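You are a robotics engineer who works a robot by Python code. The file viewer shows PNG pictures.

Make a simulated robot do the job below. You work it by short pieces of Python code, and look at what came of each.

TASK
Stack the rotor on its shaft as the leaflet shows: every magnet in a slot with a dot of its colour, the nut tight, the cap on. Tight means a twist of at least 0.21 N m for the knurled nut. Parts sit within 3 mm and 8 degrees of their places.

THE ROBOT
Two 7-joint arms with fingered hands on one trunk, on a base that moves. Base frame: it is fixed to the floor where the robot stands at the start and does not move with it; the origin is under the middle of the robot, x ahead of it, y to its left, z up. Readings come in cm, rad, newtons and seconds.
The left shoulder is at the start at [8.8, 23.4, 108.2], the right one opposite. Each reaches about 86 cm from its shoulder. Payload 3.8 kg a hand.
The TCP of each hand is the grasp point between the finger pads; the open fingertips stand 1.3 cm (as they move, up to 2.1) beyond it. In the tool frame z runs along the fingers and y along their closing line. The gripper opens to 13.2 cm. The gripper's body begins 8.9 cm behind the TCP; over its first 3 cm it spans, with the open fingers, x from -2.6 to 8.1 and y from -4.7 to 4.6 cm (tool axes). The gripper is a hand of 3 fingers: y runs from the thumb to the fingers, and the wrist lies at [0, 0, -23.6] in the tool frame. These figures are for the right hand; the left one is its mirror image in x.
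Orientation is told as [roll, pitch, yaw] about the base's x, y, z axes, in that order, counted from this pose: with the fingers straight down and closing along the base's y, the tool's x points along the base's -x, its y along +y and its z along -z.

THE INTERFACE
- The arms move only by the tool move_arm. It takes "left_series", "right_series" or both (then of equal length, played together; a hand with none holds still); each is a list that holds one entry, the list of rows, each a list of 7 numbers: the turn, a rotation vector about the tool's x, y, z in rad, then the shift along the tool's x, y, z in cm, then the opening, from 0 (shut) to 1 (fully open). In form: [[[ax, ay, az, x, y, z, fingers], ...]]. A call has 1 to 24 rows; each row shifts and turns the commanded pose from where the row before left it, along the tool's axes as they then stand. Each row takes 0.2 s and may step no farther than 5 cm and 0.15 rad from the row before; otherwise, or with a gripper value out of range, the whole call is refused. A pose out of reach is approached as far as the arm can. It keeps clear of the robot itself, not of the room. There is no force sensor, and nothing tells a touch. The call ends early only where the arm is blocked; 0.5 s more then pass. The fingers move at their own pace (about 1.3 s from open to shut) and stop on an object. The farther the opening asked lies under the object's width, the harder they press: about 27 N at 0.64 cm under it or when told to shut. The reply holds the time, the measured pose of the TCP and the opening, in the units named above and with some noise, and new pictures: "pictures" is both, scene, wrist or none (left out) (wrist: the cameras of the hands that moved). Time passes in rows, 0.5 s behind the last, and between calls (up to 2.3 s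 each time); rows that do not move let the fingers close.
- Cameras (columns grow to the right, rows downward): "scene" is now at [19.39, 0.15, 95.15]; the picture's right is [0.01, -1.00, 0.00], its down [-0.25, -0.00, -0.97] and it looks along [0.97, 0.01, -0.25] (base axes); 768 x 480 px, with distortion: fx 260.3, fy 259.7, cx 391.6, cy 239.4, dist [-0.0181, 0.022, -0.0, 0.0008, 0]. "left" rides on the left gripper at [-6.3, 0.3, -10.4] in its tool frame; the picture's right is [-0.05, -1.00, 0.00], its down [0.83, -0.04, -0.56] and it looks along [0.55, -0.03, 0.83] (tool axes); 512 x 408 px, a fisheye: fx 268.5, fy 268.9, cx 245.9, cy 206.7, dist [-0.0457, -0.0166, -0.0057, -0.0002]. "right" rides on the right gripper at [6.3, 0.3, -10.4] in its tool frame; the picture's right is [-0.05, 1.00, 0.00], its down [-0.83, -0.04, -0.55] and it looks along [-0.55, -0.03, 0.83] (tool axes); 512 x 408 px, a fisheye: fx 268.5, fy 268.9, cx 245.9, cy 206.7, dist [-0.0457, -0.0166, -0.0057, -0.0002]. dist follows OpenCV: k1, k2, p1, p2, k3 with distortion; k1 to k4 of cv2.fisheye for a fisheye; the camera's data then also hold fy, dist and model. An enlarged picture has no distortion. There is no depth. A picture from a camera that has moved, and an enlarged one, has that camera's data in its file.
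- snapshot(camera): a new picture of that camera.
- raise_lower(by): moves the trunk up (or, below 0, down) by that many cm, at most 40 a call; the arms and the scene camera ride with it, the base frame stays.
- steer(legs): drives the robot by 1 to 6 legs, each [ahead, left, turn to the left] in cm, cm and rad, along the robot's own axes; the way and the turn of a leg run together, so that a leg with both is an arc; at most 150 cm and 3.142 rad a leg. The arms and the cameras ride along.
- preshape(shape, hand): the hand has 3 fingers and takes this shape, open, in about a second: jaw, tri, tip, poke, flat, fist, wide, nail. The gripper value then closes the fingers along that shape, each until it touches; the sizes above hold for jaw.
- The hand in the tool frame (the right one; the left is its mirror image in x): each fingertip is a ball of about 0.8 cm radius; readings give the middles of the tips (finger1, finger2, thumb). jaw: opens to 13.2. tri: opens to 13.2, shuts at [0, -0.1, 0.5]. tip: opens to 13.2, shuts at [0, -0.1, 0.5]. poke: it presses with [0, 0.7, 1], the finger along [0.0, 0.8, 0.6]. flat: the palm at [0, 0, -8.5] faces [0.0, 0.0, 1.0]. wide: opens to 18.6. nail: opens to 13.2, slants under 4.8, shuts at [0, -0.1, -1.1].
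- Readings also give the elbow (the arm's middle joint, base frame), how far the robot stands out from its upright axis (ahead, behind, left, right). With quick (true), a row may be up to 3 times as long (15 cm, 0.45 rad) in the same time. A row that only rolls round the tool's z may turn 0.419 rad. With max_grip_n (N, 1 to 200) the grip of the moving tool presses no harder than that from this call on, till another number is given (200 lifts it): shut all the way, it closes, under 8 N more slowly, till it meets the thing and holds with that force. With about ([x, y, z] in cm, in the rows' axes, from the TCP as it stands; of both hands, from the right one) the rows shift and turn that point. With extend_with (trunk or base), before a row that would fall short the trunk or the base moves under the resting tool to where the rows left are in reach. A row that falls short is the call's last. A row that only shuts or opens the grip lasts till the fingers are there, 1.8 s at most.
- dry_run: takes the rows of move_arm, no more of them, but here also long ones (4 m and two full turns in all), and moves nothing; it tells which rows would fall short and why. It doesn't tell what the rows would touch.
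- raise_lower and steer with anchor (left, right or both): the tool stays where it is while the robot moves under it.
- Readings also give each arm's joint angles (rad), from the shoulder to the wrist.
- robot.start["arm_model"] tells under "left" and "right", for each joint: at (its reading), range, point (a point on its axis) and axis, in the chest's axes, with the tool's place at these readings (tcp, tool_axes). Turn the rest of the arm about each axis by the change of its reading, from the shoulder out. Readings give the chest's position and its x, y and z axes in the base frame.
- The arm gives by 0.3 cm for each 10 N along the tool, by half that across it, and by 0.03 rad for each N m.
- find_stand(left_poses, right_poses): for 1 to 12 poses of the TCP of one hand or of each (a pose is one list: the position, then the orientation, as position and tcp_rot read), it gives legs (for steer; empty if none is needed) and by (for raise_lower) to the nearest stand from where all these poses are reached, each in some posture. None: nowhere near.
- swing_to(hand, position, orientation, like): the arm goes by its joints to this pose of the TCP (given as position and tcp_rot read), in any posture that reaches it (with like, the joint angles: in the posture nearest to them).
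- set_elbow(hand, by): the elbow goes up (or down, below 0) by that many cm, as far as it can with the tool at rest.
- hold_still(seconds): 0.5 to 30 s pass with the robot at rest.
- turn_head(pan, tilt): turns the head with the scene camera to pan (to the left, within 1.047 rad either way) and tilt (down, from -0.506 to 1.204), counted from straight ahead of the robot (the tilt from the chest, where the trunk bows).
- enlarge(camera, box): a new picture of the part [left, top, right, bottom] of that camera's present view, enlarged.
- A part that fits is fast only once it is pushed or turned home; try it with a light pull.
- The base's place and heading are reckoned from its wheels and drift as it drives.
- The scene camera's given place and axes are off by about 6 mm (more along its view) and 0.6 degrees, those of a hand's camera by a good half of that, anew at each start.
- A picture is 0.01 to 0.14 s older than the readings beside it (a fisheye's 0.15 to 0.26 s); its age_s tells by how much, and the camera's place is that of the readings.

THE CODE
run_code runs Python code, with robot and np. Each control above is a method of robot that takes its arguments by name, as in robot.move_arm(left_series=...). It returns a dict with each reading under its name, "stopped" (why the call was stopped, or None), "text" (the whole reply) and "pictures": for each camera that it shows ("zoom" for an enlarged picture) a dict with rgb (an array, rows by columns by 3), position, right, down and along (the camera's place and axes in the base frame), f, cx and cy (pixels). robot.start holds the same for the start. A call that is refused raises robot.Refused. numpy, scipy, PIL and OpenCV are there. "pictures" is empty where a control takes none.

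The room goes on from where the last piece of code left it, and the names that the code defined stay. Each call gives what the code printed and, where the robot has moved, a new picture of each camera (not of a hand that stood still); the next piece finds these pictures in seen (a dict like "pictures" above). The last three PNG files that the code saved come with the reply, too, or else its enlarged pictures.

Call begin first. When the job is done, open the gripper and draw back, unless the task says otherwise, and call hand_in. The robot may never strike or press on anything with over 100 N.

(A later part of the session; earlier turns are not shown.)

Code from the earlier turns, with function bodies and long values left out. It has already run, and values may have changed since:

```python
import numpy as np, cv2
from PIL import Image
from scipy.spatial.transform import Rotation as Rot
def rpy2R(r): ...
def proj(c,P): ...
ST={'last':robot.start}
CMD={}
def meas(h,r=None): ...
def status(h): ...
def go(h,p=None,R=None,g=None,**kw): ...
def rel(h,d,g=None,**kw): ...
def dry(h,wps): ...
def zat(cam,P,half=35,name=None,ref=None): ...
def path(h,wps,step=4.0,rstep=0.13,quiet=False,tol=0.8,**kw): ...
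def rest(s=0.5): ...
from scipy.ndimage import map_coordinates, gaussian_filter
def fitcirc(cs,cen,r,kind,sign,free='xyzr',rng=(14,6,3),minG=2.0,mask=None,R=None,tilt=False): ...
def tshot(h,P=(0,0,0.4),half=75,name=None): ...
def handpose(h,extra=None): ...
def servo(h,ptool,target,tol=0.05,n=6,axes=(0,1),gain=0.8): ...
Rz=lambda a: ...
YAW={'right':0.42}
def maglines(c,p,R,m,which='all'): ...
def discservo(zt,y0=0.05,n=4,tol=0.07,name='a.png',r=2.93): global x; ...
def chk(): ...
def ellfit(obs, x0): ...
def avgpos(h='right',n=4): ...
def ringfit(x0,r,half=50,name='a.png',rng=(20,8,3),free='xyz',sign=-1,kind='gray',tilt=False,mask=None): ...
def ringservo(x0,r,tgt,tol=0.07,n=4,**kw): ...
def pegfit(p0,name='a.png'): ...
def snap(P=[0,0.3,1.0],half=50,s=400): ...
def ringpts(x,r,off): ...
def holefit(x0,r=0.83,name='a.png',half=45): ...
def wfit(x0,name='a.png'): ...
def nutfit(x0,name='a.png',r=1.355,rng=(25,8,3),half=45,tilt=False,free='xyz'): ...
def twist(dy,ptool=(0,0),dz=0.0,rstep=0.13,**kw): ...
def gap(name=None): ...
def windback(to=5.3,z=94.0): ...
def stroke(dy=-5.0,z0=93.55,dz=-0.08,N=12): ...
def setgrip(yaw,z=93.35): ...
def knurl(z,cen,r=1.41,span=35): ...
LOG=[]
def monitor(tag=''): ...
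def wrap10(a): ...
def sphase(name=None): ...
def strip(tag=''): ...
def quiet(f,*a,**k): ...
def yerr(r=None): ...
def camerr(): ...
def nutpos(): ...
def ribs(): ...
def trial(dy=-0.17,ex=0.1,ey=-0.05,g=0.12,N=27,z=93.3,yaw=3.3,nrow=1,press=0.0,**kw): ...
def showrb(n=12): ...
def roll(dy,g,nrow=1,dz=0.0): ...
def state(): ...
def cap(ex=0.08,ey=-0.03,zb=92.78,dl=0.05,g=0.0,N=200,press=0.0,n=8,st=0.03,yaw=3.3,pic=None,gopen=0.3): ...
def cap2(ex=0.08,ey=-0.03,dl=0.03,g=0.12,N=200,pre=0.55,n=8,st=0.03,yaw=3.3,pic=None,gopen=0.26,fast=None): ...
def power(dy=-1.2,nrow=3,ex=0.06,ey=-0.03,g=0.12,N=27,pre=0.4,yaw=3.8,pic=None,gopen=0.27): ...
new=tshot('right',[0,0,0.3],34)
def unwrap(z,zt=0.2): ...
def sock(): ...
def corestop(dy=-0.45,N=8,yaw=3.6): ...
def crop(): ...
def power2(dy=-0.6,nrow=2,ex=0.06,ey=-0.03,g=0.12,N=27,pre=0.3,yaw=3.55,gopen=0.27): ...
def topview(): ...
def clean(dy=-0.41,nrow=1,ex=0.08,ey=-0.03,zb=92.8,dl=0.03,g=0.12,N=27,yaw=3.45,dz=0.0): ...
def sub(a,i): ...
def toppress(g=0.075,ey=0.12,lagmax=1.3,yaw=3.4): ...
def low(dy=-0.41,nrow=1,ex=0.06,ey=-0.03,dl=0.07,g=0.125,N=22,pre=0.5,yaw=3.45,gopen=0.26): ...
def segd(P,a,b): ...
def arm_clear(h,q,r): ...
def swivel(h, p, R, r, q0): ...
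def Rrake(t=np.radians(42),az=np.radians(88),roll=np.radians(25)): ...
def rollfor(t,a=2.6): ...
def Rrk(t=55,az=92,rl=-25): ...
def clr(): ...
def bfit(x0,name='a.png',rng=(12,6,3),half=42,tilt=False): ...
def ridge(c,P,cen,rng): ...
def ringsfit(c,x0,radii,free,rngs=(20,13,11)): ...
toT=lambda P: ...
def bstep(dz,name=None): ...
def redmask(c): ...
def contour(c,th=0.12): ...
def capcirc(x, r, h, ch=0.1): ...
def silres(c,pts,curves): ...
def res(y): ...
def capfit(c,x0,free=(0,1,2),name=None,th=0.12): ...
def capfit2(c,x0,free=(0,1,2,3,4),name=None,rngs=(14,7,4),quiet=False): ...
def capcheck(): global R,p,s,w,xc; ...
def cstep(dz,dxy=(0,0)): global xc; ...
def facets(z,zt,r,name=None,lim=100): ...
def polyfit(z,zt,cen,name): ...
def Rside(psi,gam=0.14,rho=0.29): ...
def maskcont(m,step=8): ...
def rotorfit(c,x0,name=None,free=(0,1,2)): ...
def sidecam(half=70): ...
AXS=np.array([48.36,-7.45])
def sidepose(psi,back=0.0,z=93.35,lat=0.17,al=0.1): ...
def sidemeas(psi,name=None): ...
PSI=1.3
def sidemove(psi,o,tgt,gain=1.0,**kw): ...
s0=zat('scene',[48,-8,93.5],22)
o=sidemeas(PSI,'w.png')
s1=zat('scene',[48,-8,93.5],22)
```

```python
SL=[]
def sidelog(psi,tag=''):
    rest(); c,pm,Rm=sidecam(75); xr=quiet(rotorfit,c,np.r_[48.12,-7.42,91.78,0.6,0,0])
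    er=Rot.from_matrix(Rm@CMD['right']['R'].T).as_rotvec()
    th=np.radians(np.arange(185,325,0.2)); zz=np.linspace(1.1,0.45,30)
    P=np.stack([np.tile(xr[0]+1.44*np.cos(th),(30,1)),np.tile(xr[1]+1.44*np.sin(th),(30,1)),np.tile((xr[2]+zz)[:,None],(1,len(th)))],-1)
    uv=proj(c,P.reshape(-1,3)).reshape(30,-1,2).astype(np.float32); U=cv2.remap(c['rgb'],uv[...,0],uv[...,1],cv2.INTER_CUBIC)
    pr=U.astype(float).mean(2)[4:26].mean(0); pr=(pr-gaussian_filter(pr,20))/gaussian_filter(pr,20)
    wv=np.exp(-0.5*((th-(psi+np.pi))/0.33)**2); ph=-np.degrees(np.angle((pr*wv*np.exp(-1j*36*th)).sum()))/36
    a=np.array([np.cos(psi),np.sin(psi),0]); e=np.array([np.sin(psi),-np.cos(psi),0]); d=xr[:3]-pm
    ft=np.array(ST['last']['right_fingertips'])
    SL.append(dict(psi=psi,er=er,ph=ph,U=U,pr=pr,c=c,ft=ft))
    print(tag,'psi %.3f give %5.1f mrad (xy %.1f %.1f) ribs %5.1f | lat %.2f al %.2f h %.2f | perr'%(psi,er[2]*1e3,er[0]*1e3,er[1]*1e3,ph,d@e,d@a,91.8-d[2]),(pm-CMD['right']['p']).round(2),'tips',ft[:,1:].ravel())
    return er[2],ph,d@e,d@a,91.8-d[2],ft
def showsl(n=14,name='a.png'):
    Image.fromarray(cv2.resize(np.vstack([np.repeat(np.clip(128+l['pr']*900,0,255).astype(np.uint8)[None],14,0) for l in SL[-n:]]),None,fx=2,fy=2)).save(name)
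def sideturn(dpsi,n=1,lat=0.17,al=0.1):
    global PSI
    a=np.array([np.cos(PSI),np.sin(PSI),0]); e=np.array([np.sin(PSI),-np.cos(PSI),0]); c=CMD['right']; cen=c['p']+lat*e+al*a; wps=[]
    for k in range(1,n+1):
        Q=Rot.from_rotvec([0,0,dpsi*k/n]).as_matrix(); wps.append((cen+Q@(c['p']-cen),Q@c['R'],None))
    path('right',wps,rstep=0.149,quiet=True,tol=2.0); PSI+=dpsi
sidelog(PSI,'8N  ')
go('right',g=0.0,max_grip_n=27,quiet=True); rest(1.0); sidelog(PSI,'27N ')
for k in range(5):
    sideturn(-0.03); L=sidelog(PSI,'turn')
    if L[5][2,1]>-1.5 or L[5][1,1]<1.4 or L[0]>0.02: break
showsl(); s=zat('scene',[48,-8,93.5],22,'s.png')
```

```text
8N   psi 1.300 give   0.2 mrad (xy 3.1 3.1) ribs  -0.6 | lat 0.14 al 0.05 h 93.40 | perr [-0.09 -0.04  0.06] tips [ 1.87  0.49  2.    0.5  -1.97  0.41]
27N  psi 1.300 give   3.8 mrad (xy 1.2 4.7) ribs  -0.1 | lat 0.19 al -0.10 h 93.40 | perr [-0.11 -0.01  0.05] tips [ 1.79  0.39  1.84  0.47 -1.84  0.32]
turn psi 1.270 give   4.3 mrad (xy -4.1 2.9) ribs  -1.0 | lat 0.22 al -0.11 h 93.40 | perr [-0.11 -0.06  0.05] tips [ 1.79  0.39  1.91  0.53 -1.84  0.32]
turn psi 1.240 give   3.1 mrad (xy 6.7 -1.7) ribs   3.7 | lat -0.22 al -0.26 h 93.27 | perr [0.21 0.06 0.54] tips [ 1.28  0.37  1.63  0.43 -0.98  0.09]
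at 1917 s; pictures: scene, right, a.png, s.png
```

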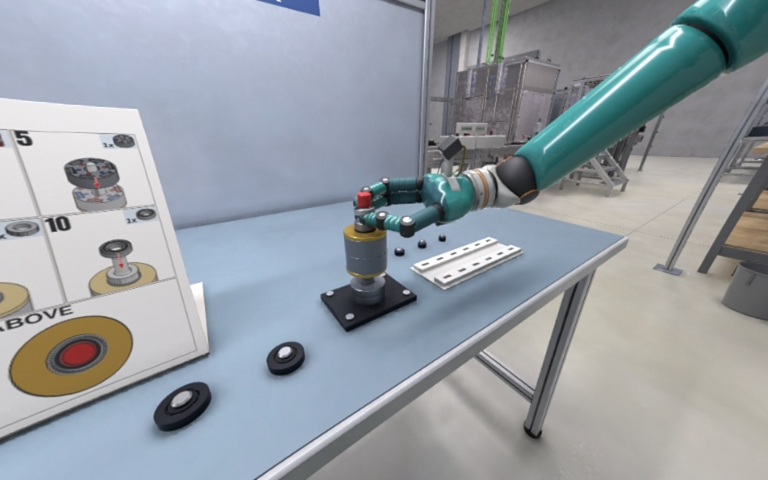

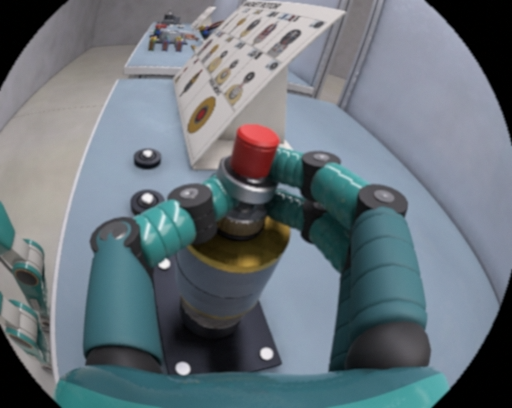

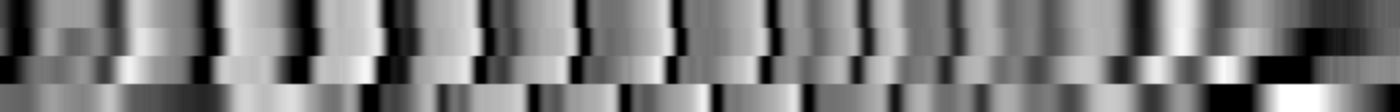

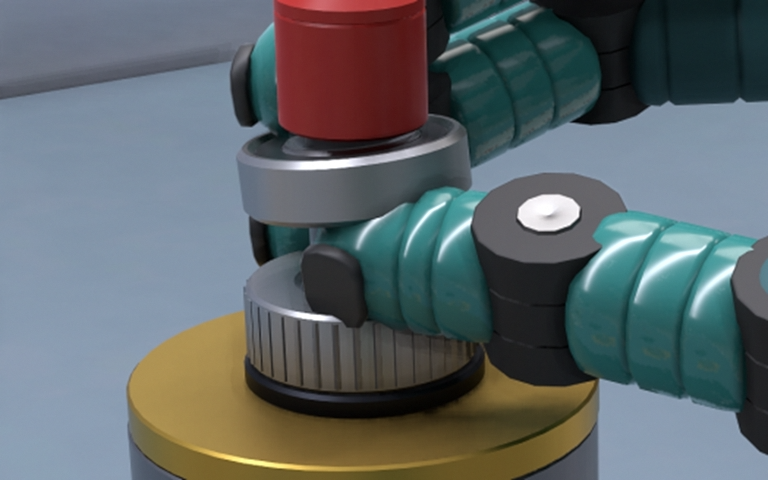

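```python
rel('right',[0,0,0.35],quiet=True,tol=2.0,max_grip_n=8)
go('right',g=0.16,quiet=True,tol=2.0); go('right',g=0.22,quiet=True,tol=2.0); go('right',g=0.29,quiet=True,tol=2.0); rest(1.0); status('right')
s=zat('scene',[48,-8,93.5],26,'s.png'); o=sidemeas(PSI,'w.png')
```

```text
right t 1921.0 pos [48.01 -7.41 93.69] rpy [ 1.111  1.249 -0.766] w 3.91 err [ 0.015 -0.013  0.007] rerr [-0.001 -0.     0.004] stopped None
rotor [48.193 -7.279 91.8    0.6    0.     0.   ] [191, 168] 0.74
axis from TCP: lat 0.13 along 0.18 | TCP height 93.69
at 1921 s; pictures: scene, right, s.png, w.png
```

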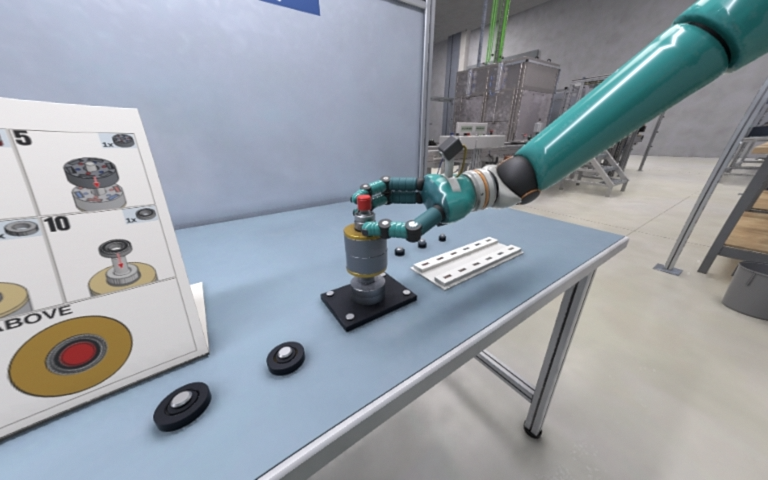

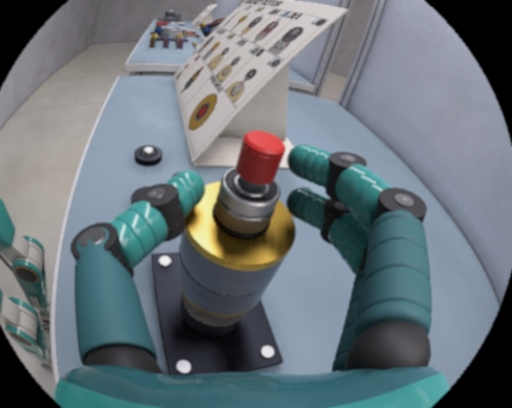

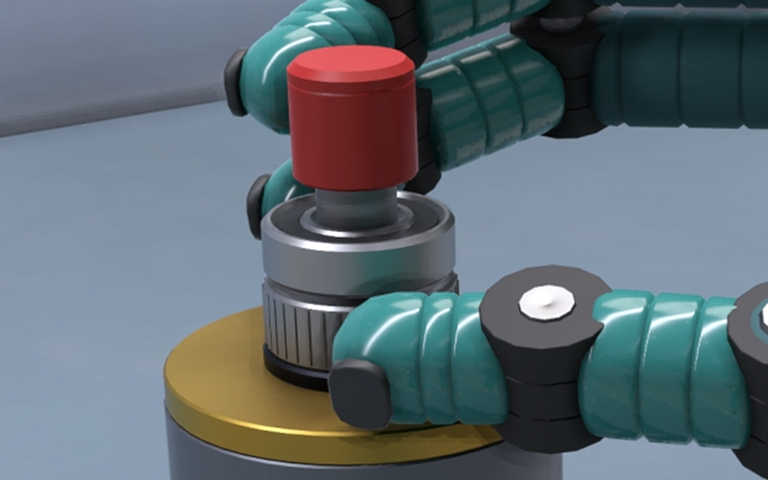

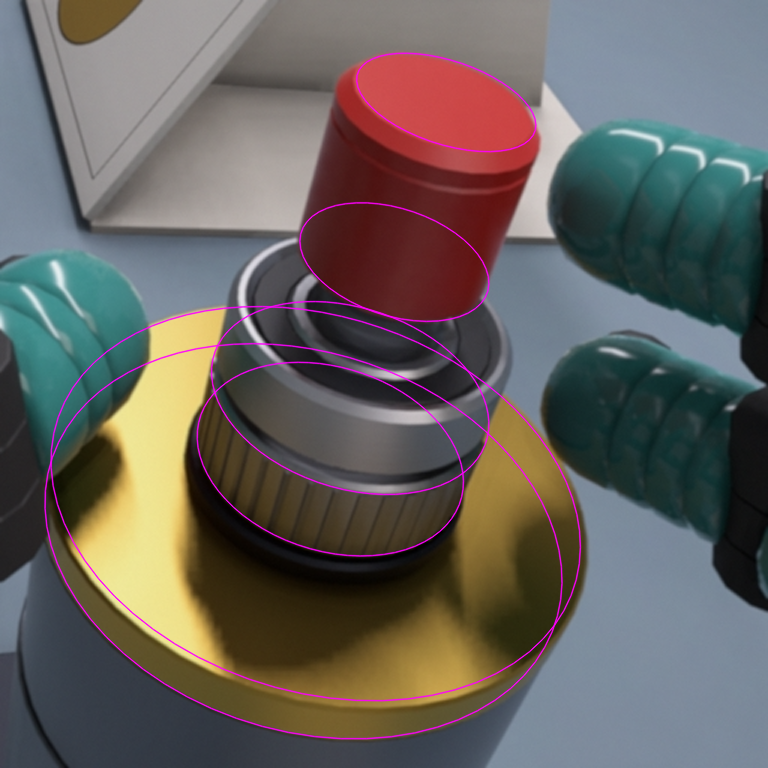

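```python
PSI=1.3
go('right',CMD['right']['p']+[0,0,0.1],Rside(PSI,0.15,0.33),g=0.27,quiet=True); rest()
o=sidemeas(PSI); sidemove(PSI,o,[0.19,0.28,93.55],gain=0.9)
go('right',g=0.215,quiet=True); rest()
for k in range(3):
    o=sidemeas(PSI)
    if abs(o[0]-0.19)<0.07 and abs(o[1]-0.28)<0.1 and abs(o[2]-93.3)<0.06: break
    sidemove(PSI,o,[0.19,0.28,93.28],gain=0.85)
status('right'); print(ST['last']['right_fingertips'])
s0=zat('scene',[48,-8,93.5],22)
go('right',g=0.1,max_grip_n=10,quiet=True); rest(); rel('right',[0,0,-0.08],quiet=True); sidelog(PSI,'10N ')
s1=zat('scene',[48,-8,93.5],22); Image.fromarray(np.hstack([s0['rgb'],s1['rgb']])).save('s.png')
def ballz(h):
    R_=meas('right')[1]; return (h+np.array(ST['last']['right_fingertips'])@R_[2]).round(2)
o=sidemeas(PSI,'w.png'); print('ball heights',ballz(o[2]))
```

```text
rotor [48.125 -7.403 91.728  0.6    0.     0.   ] [177, 155] 0.74
axis from TCP: lat 0.16 along 0.22 | TCP height 93.77
rotor [48.229 -7.377 91.723  0.6    0.     0.   ] [145, 142] 0.53
axis from TCP: lat 0.15 along 0.22 | TCP height 93.59
rotor [48.035 -7.66  92.075  0.6    0.     0.   ] [129, 141] 0.83
axis from TCP: lat 0.22 along 0.08 | TCP height 93.11
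rotor [48.125 -7.44  91.903  0.6    0.     0.   ] [138, 15] 0.3
axis from TCP: lat 0.25 along 0.40 | TCP height 93.37
right t 1928.5 pos [47.93 -7.56 93.43] rpy [ 1.12   1.215 -0.691] w 3.06 err [-0.03   0.006  0.042] rerr [-0.     0.007  0.005] stopped None
[[1.19, 2.33, 0.48], [-1.16, 2.26, 0.49], [0.03, -2.29, 0.41]]
PROBLEM None []
right t 1931.3 pos [47.74 -8.6  93.24] rpy [ 1.105  1.21  -0.71 ] w 1.79 err [-0.22  -1.034 -0.068] rerr [-0.008  0.007 -0.   ] stopped None
Traceback (most recent call last):
  File "code265", line 12, in <module>
    go('right',g=0.1,max_grip_n=10,quiet=True); rest(); rel('right',[0,0,-0.08],quiet=True); sidelog(PSI,'10N ')
                                                        ~~~^^^^^^^^^^^^^^^^^^^^^^^^^^^^^^^^
  File "code8", line 38, in rel
    def rel(h,d,g=None,**kw): return go(h,CMD[h]['p']+np.array(d,float),None,g,**kw)
                                     ~~^^^^^^^^^^^^^^^^^^^^^^^^^^^^^^^^^^^^^^^^^^^^^
  File "code8", line 37, in go
    def go(h,p=None,R=None,g=None,**kw): return path(h,[(p,R,g)],**kw)
                                                ~~~~^^^^^^^^^^^^^^^^^^
  File "code19", line 13, in path
    print('PROBLEM',r['stopped'],[l for l in r['text'].split('\n') if 'reach' in l or 'short' in l or 'block' in l]); status(h); sync(h); raise Short()
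                                                                                                                                          ^^^^^^^^^^^^^
Short
at 1931 s; pictures: scene, right, 4284_zoom.png, 4287_zoom.png, 4291_zoom.png
```

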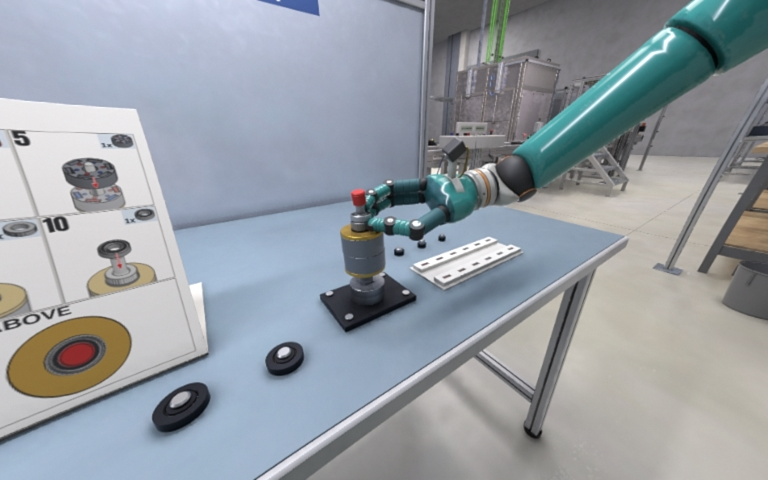

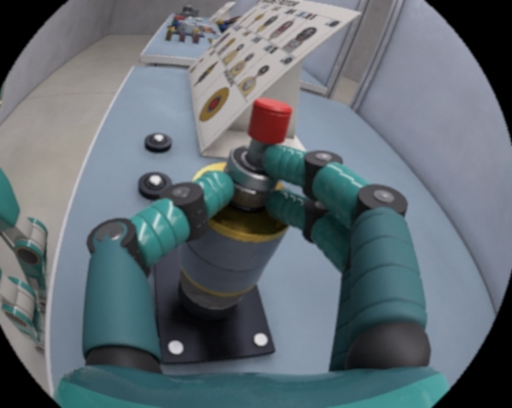

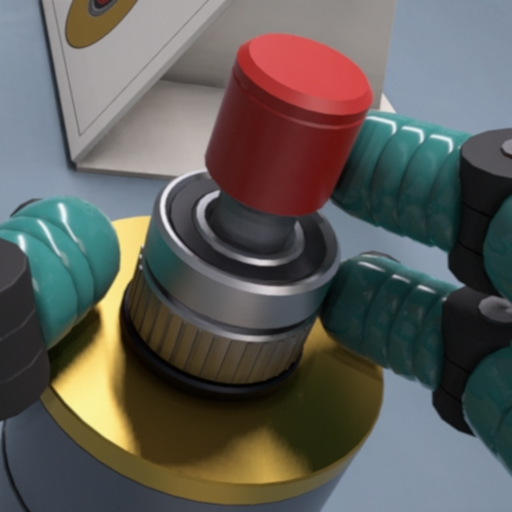

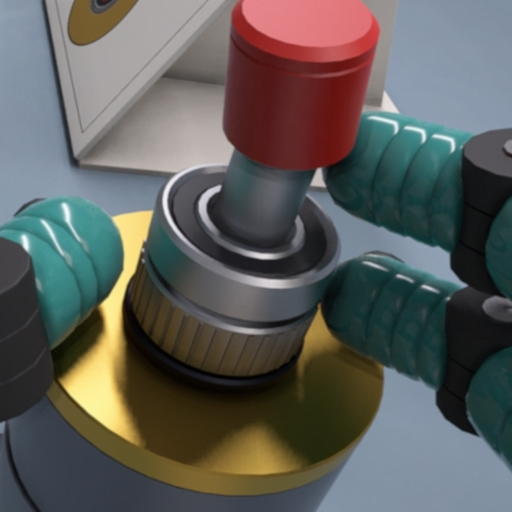

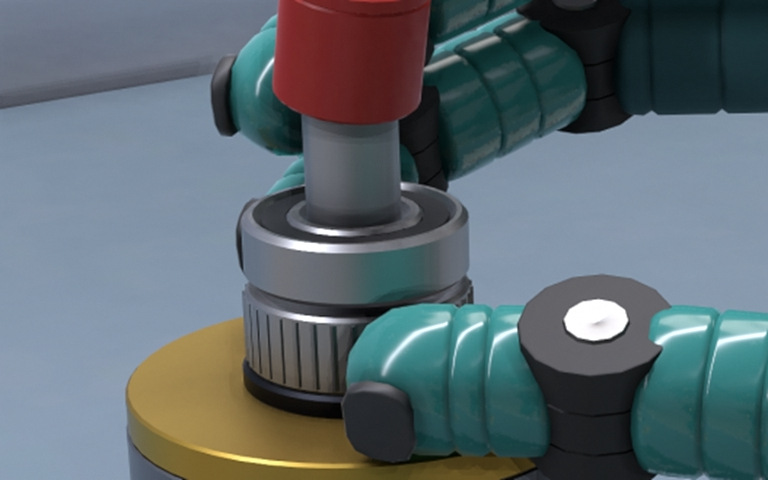

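```python
CMD['right']=dict(p=np.array([47.96,-7.566,93.308]),R=Rside(PSI,0.15,0.33),g=0.1)
rel('right',[0,0,0.15],g=0.2,quiet=True,tol=2.5); rel('right',[0,0,0.25],g=0.3,quiet=True,tol=2.5); rest(1.0); status('right')
s=zat('scene',[48,-8,93.5],30,'s.png'); b=zat('scene',[48.35,-7.45,86],60,'b.png')
```

```text
right t 1933.8 pos [47.91 -7.65 93.74] rpy [ 1.135  1.211 -0.677] w 3.92 err [-0.05  -0.084  0.032] rerr [0.001 0.001 0.005] stopped None
at 1934 s; pictures: scene, right, s.png, b.png
```

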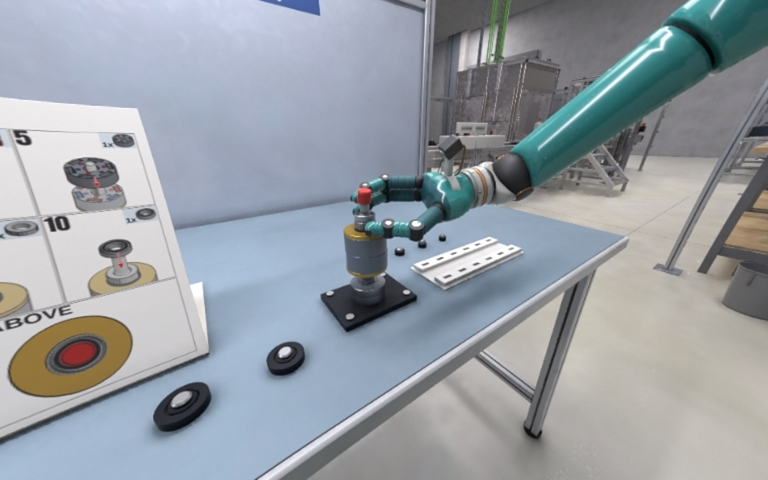

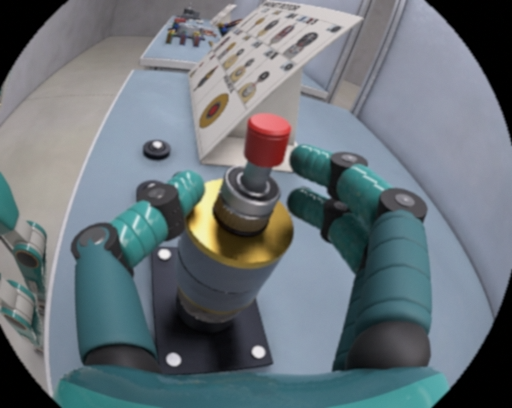

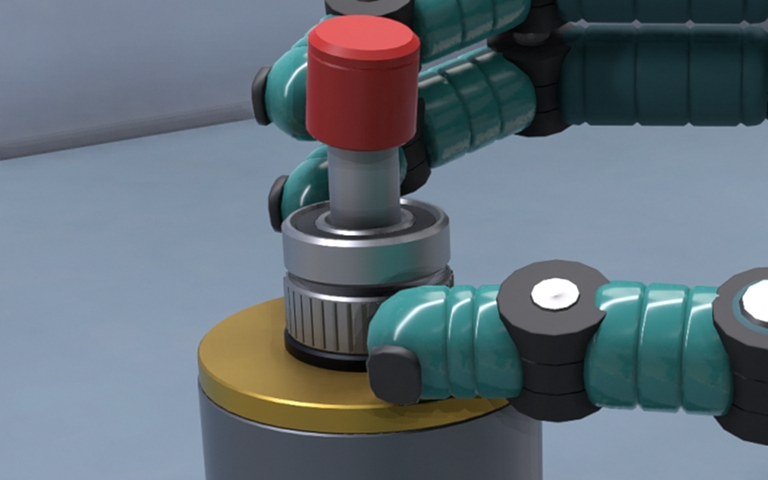

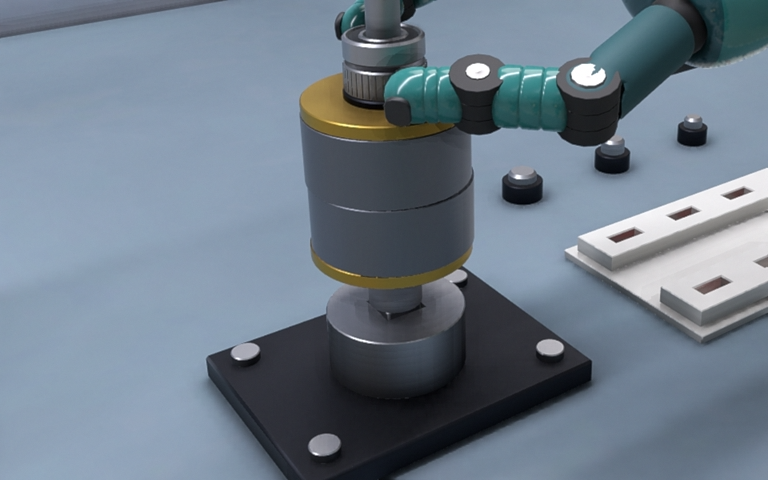

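```python
a_=np.array([np.cos(PSI),np.sin(PSI),0])
go('right',g=0.33,quiet=True); rel('right',[0,0,0.15],quiet=True)
rel('right',-5*a_,step=1.0); rest()
s=zat('scene',[48.35,-7.45,94.5],22,'s.png')
def radial(z,name):
    y=quiet(fitcirc,[z],[0,0,0.2],0.81,'gray',0,free='xy',rng=(25,10,4),mask=lambda c,e,P:P[0]>0.0 or abs(P[1])>0.72)
    th=np.radians(np.arange(-25,25,1.0)); rr=np.arange(0.2,1.7,0.002)
    P=np.stack([y[0]+rr[:,None]*np.cos(th),y[1]+rr[:,None]*np.sin(th),np.full((len(rr),len(th)),0.2)],-1)
    uv=proj(z,P.reshape(-1,3)).reshape(len(rr),-1,2).astype(np.float32)
    return cv2.remap(z['rgb'],uv[...,0],uv[...,1],cv2.INTER_CUBIC)[::-1]
idx=[0,4,8,12,16,20,24,28,30,31,34,35]
U=[radial(LOG[i][4],i) for i in idx]+[radial(new,'new')]
im=np.hstack([cv2.resize(u,None,fx=2,fy=1) for u in U]); Image.fromarray(np.clip((im.astype(float)-20)*1.8,0,255).astype(np.uint8)).save('a.png')
```

```text
right t 1936.3 pos [ 46.47 -12.43  93.75] rpy [ 1.135  1.212 -0.679] w 4.32 err [-0.153 -0.046 -0.108] rerr [0.002 0.002 0.003] stopped None
at 1937 s; pictures: scene, right, s.png, a.png
```

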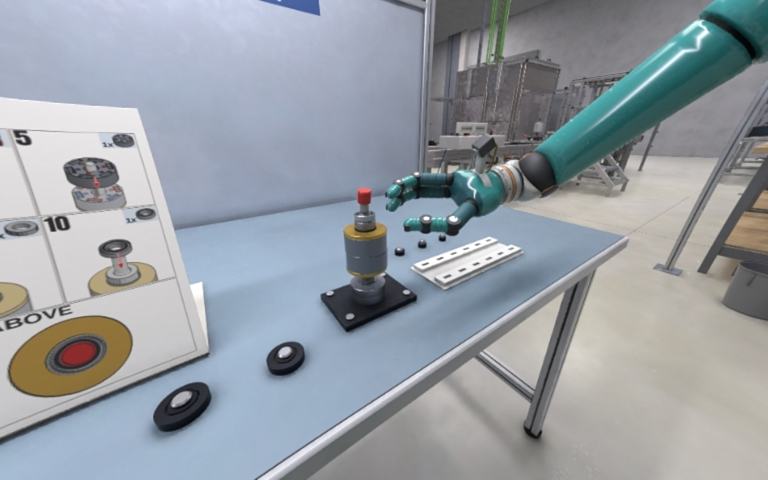

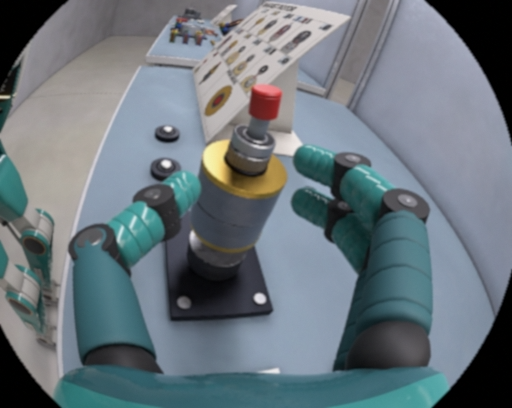

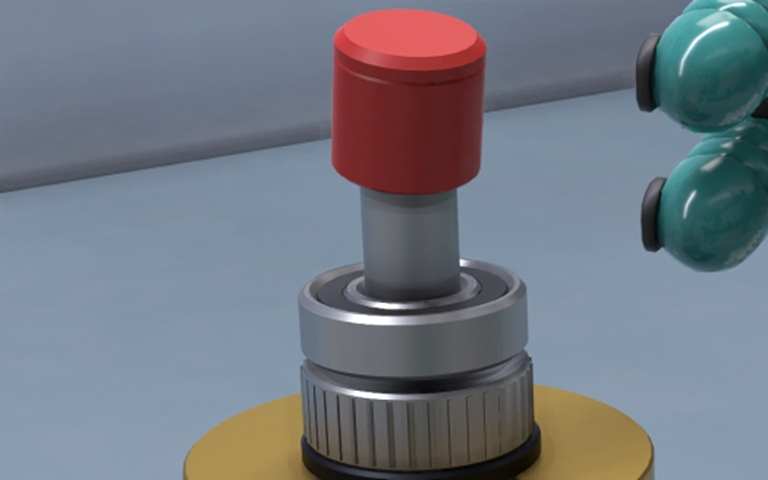

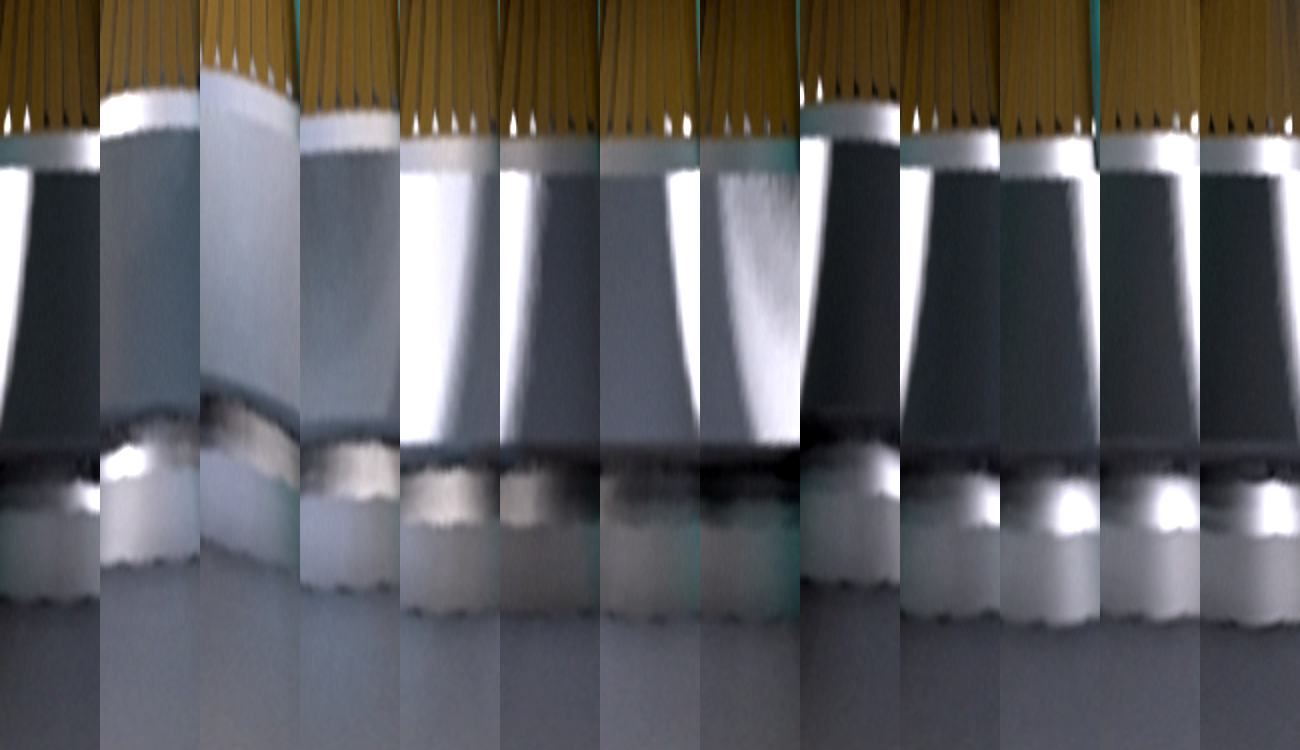

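```python
def depth_of(z):
    # nut's top face: outer circle gives centre and depth; shoulder's upper rim gives its height over the nut
    g=gaussian_filter(z['rgb'].astype(float).mean(2),0.7)
    y=quiet(fitcirc,[z],[0,0,0.2],1.36,'gray',0,free='xy',rng=(30,10),mask=lambda c,e,P:P[0]>0.7)
    y=quiet(fitcirc,[z],[y[0],y[1],0.2],0.81,'gray',0,free='xy',rng=(10,4),mask=lambda c,e,P:P[0]>0.0 or abs(P[1])>0.72)
    return y
out=[]
for i,u in zip(idx+['new'],U):
    g=gaussian_filter(u.astype(float).mean(2),(2,1)); d=np.gradient(g,axis=0); cols=range(12,34)
    e1=[];e0=[];e2=[]
    top=np.median([np.abs(np.gradient(gaussian_filter(u[:,k,2].astype(float),2)))[50:160].argmax()+50 for k in cols])
    for k in cols:
        b=np.abs(np.gradient(gaussian_filter(u[:,k,2].astype(float),2))); t=int(top)
        j0=t-12+b[t-12:t+12].argmax(); e0.append(sub(b,j0))
        dd=np.abs(d[:,k]); j=j0+462+dd[j0+462:j0+500].argmax(); e2.append(sub(dd,j)-e0[-1])
    out.append((i,top,np.mean(e2),np.std(e2)))
    print(i,'turned %s'%('%.0f deg'%np.degrees(5.3-LOG[i][0]) if i!='new' and i<29 else '-'),'outer edge %.0f  to shoulder %.1f +- %.1f'%out[-1][1:])
im=np.hstack([cv2.resize(u[100:680],None,fx=5,fy=1.5,interpolation=cv2.INTER_CUBIC) for u in (U[7],U[9],U[11],U[12])]); Image.fromarray(np.clip((im.astype(float)-20)*1.6,0,255).astype(np.uint8)).save('a.png')
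```

```text
0 turned 0 deg outer edge 131  to shoulder 467.4 +- 4.0
4 turned 69 deg outer edge 91  to shoulder 469.0 +- 1.1
8 turned 138 deg outer edge 78  to shoulder 474.1 +- 3.8
12 turned 165 deg outer edge 111  to shoulder 474.3 +- 1.4
16 turned 193 deg outer edge 136  to shoulder 474.4 +- 3.4
20 turned 220 deg outer edge 136  to shoulder 486.1 +- 6.3
24 turned 248 deg outer edge 137  to shoulder 486.3 +- 9.0
28 turned 275 deg outer edge 137  to shoulder 488.1 +- 7.4
30 turned - outer edge 102  to shoulder 479.6 +- 1.9
31 turned - outer edge 132  to shoulder 484.2 +- 4.0
34 turned - outer edge 138  to shoulder 483.7 +- 2.5
35 turned - outer edge 133  to shoulder 483.6 +- 3.1
new turned - outer edge 136  to shoulder 486.9 +- 2.4
at 1937 s; pictures: a.png
```

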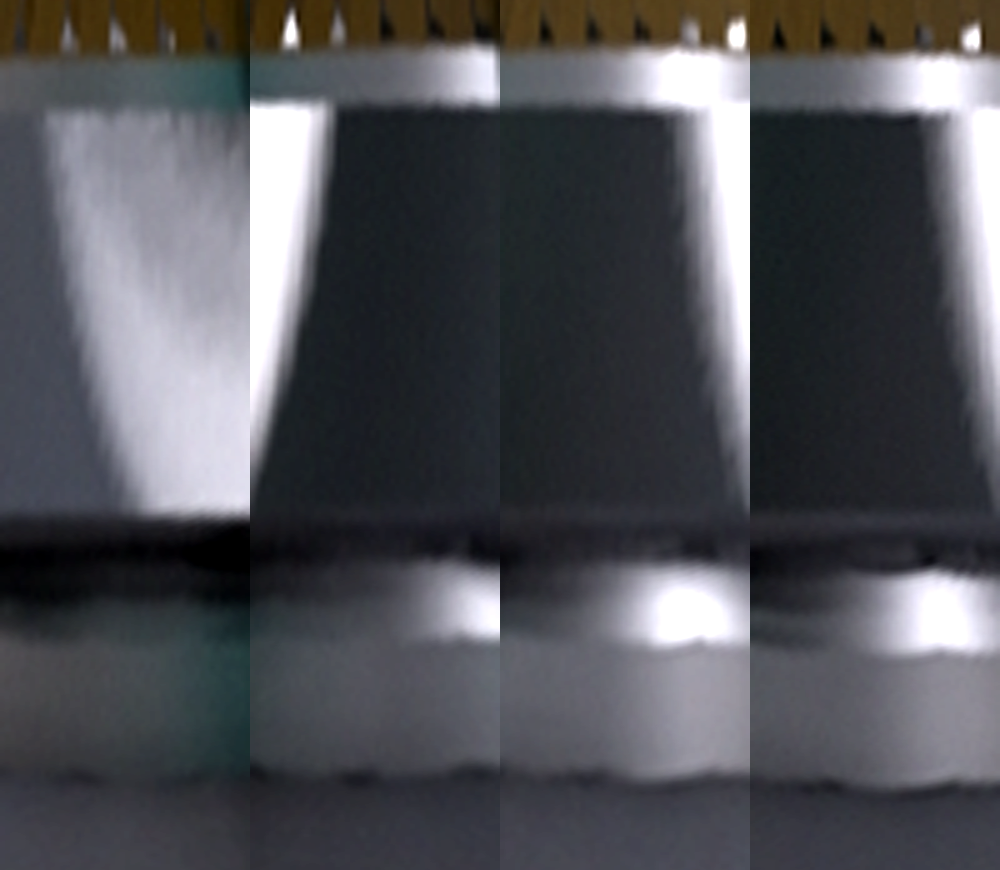

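```python
rel('right',-4*a_+[0,0,1],step=2,quiet=True)
go('right',[47,-19,103],Rside(1.3),step=3,quiet=True)
dry('right',[([48,-22,108],rpy2R([0,0,1.0]),None)])
go('right',[48,-22,108],rpy2R([0,0,1.0]),rstep=0.125); YAW['right']=1.0; clr()
go('right',[48.2,-7.55,104],g=0.6,step=3,quiet=True); go('right',[48.2,-7.55,101.5],g=1.0,step=2); rest()
p,R,a2=handpose('right')
w=tshot('right',[0,0.1,5.2],36); xq=capfit2(w,[-0.1,0,6.1,0,0],free=(0,1,2),name='w.png',rngs=(30,14,7,4)); print('cap bottom',p+R@xq[:3])
s=zat('scene',[48.35,-7.41,94.8],22,'s.png')
```

```text
every row is in reach
right fingertips at the last pose, as now bent (base frame): [[44.7, -21.5, 107.5], [46.0, -19.5, 107.4], [50.5, -23.8, 107.6]]
right t 1943.7 pos [ 47.92 -22.09 107.95] rpy [-0.003  0.002  1.005] w 4.33 err [-0.08 -0.09 -0.05] rerr [-0.003 -0.001  0.005] stopped None
TCP [ 47.92 -22.09 107.95] card 45.8 39.6 rotor 38.8 elbow [20.21, -33.62, 131.02] q7 1.054
right t 1947.2 pos [ 48.09  -7.76 101.56] rpy [-0.003  0.002  1.006] w 13.14 err [-0.11 -0.21  0.06] rerr [-0.003 -0.001  0.006] stopped None
handpose [ 48.159  -7.731 101.457] [-0.001  0.002  1.003] rms 0.06538885585800869 reading [ 48.1   -7.76 101.58]
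cap [-0.11   0.222  5.493  0.     0.   ] [90, 18, 4] 1.13
cap bottom [48.032 -7.529 95.964]
at 1948 s; pictures: scene, right, w.png, s.png
```

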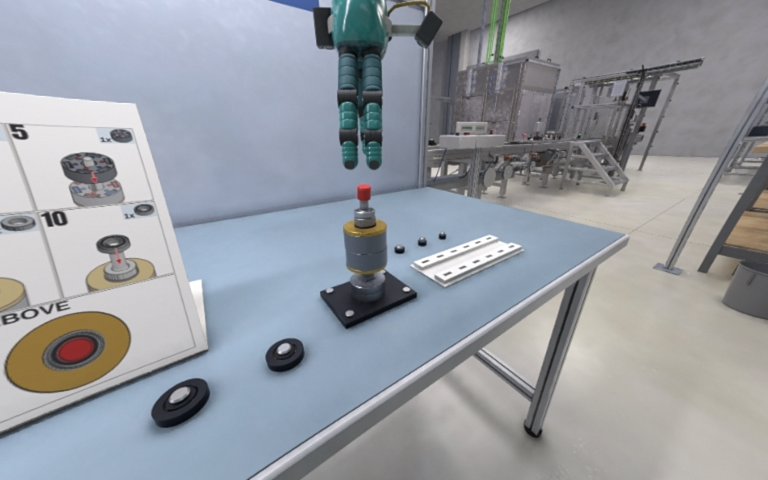

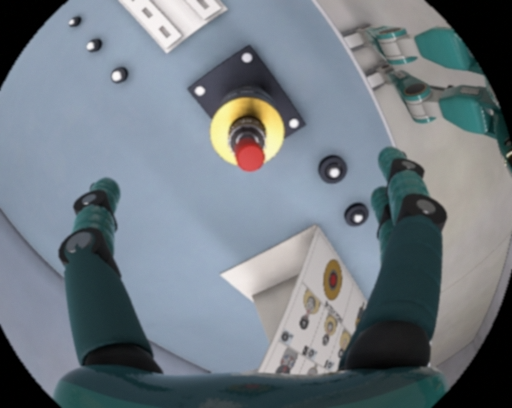

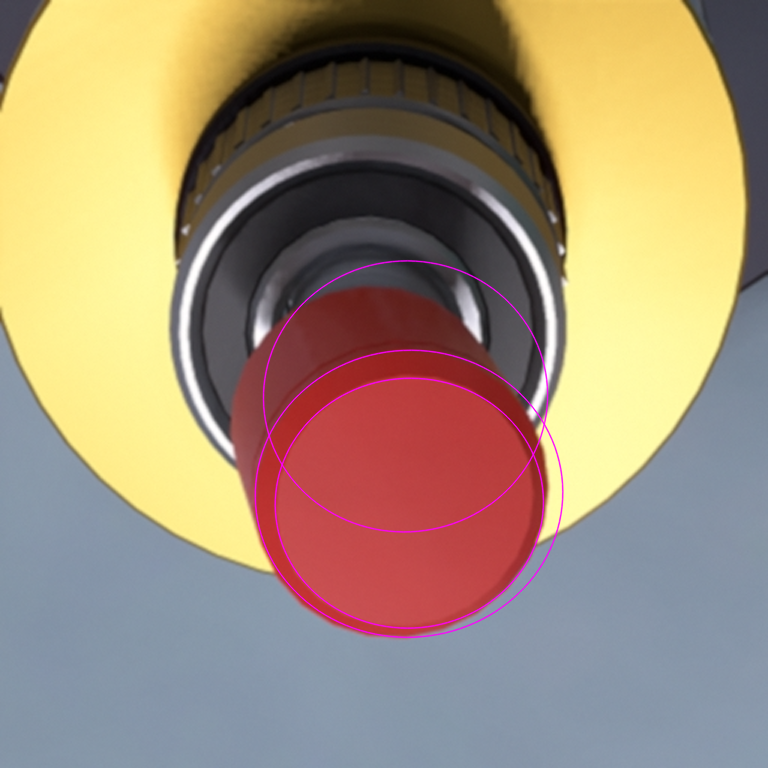

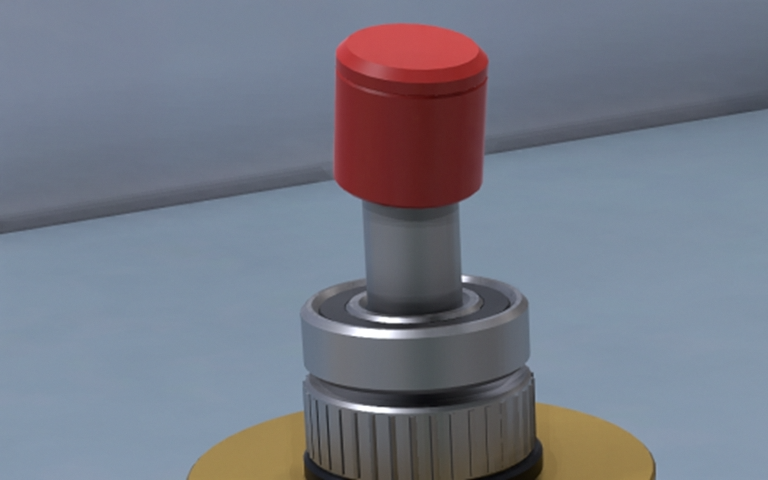

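```python
xq=capfit2(w,[-0.2,0.0,5.9,0.15,0.03],name='w.png',rngs=(25,12,7,4)); print('cap bottom',p+R@xq[:3])
go('right',g=0.3,quiet=True)
go('right',[48.3,-7.6,98.3],step=1,quiet=True); rest()
p,R=servo('right',[0.0,0.12,1.5],[48.36,-7.47,95.55],tol=0.06,n=6,axes=(0,1,2),gain=0.8)
w=tshot('right',[0,0.15,0.7],45,'w.png')
s0=zat('scene',[48.35,-7.41,95.6],18)
go('right',g=0.2,max_grip_n=3,quiet=True); go('right',g=0.0,quiet=True); rest(1.0); status('right')
w=tshot('right',[0,0.15,0.7],40); xc=capfit2(w,[0,0.12,1.5,0.03,0],name='w2.png',rngs=(25,12,7,4))
s1=zat('scene',[48.35,-7.41,95.6],18); Image.fromarray(np.hstack([s0['rgb'],s1['rgb']])).save('s.png')
```

```text
cap [-0.421 -0.038  5.925  0.141 -0.077] [120, 44, 40] 0.29
cap bottom [48.418 -7.408 95.531]
handpose [48.237 -7.755 98.322] [-0.004  0.001  1.003] rms 0.06091359080859563 reading [48.18 -7.76 98.41]
   err [ 0.221  0.225 -1.271]
handpose [48.538 -7.555 97.288] [-0.002  0.002  1.002] rms 0.058145411383791416 reading [48.33 -7.66 97.32]
   err [-0.078  0.024 -0.238]
handpose [48.471 -7.506 97.085] [-0.001  0.002  1.003] rms 0.052014987491219994 reading [48.42 -7.51 97.03]
   err [-0.01  -0.024 -0.035]
right t 1957.7 pos [48.42 -7.51 97.04] rpy [-0.003  0.     1.006] w 0.79 err [ 0.006 -0.11  -0.053] rerr [-0.002 -0.003  0.006] stopped None
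cap [-0.073  0.107  1.836  0.114 -0.012] [100, 30, 26] 0.24
at 1958 s; pictures: scene, right, w.png, w2.png, s.png
```

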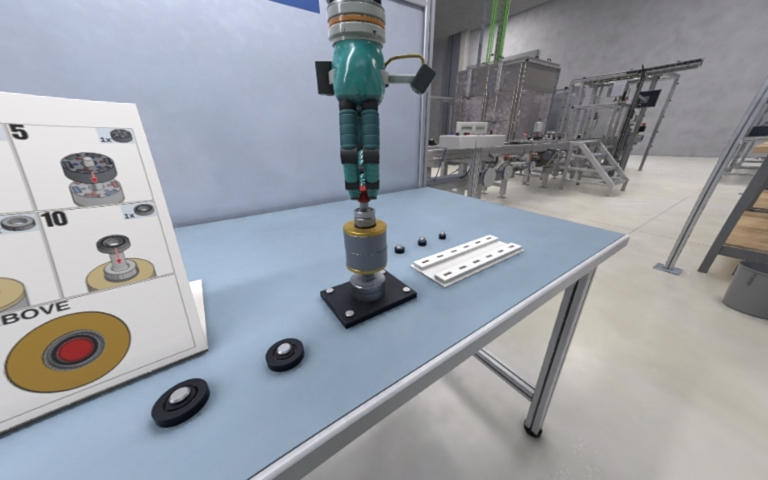

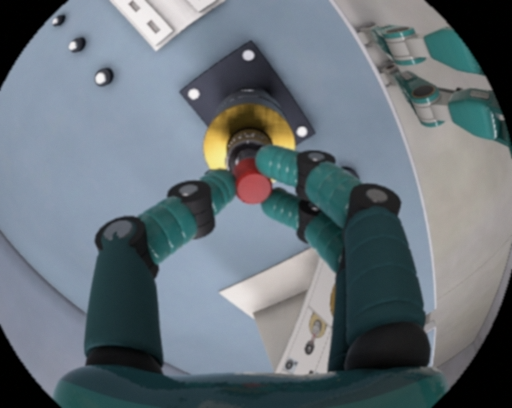

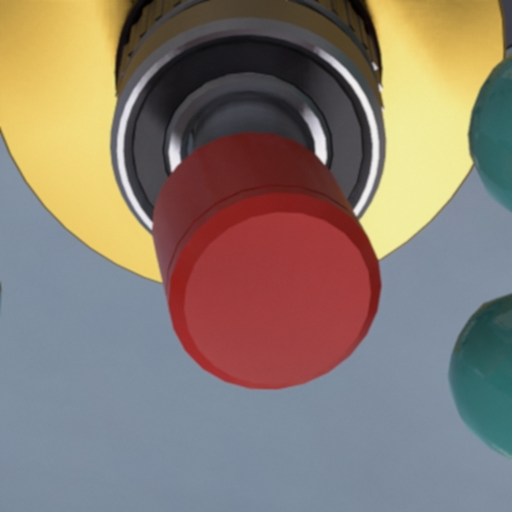

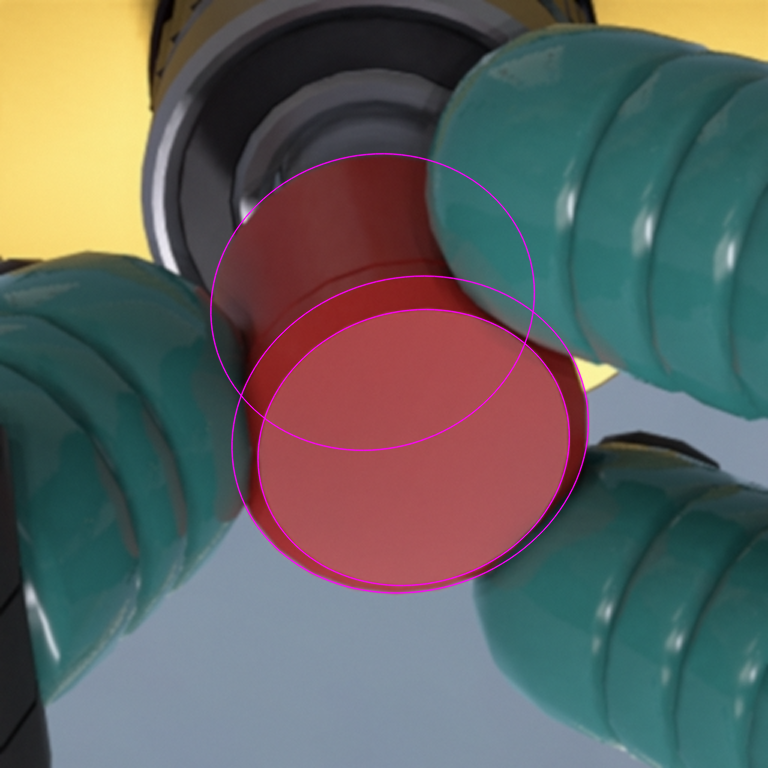

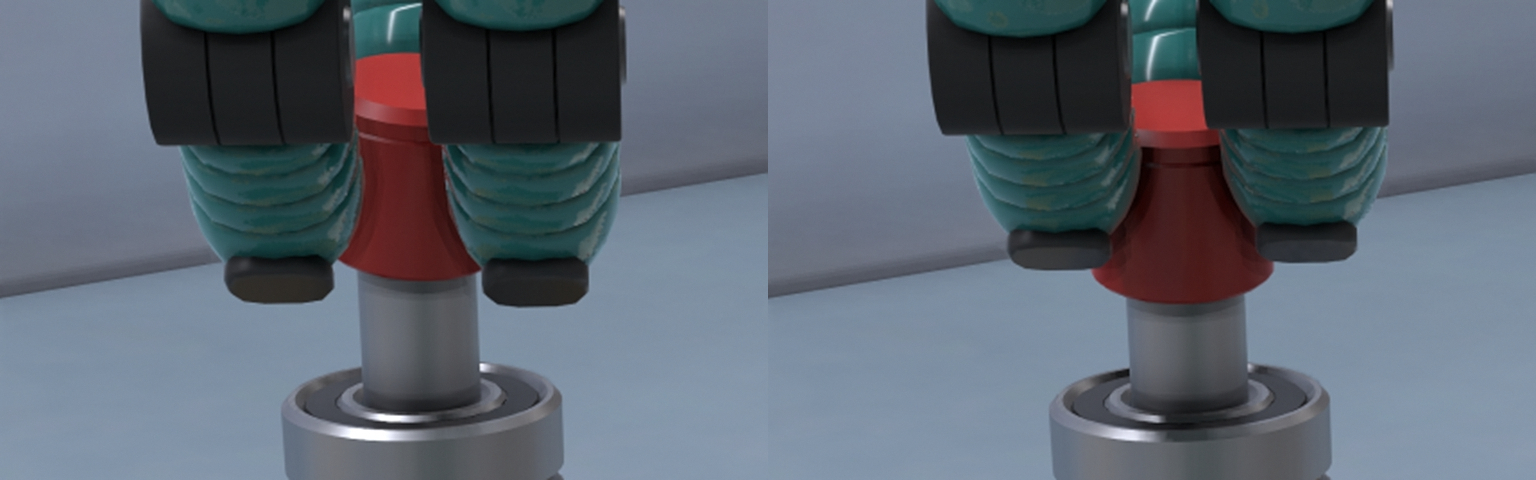

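```python
for i in range(2): b=cstep(-0.2)
go('right',g=0.28,quiet=True); rest(1.0)
rel('right',[0,0,3],step=1,quiet=True); rest()
p,R,a2=handpose('right')
w=tshot('right',[0,0.1,4.2],36); xq=capfit2(w,R.T@(np.array([48.36,-7.47,94.62])-p).tolist() if False else np.r_[R.T@(np.array([48.36,-7.47,94.62])-p),0,0],name='w.png',rngs=(25,12,7,4)); print('cap bottom',p+R@xq[:3])
S2=zat('scene',[48.35,-7.41,94.4],18,'s.png')
```

```text
cap [-0.082  0.122  1.816  0.099 -0.014] [104, 29, 25] 0.22
handpose [48.461 -7.514 96.905] [-0.002  0.002  1.002] rms 0.04352434263715293 reading [48.43 -7.46 97.07]
   cap bottom [48.404 -7.385 95.088] lag 0.17733368543083827
cap [-0.091  0.135  1.803  0.086 -0.018] [105, 30, 22] 0.24
handpose [48.495 -7.535 96.745] [0.    0.002 1.003] rms 0.10337711893249382 reading [48.39 -7.5  96.69]
   cap bottom [48.427 -7.388 94.942] lag -0.0026663145691543377
handpose [48.382 -7.535 99.678] [-0.003  0.003  1.002] rms 0.07303432091244896 reading [48.25 -7.6  99.53]
cap [-0.151  0.153  5.036 -0.007  0.007] [120, 34, 34] 0.29
cap bottom [48.341 -7.345 94.642]
at 1964 s; pictures: scene, right, w.png, s.png
```

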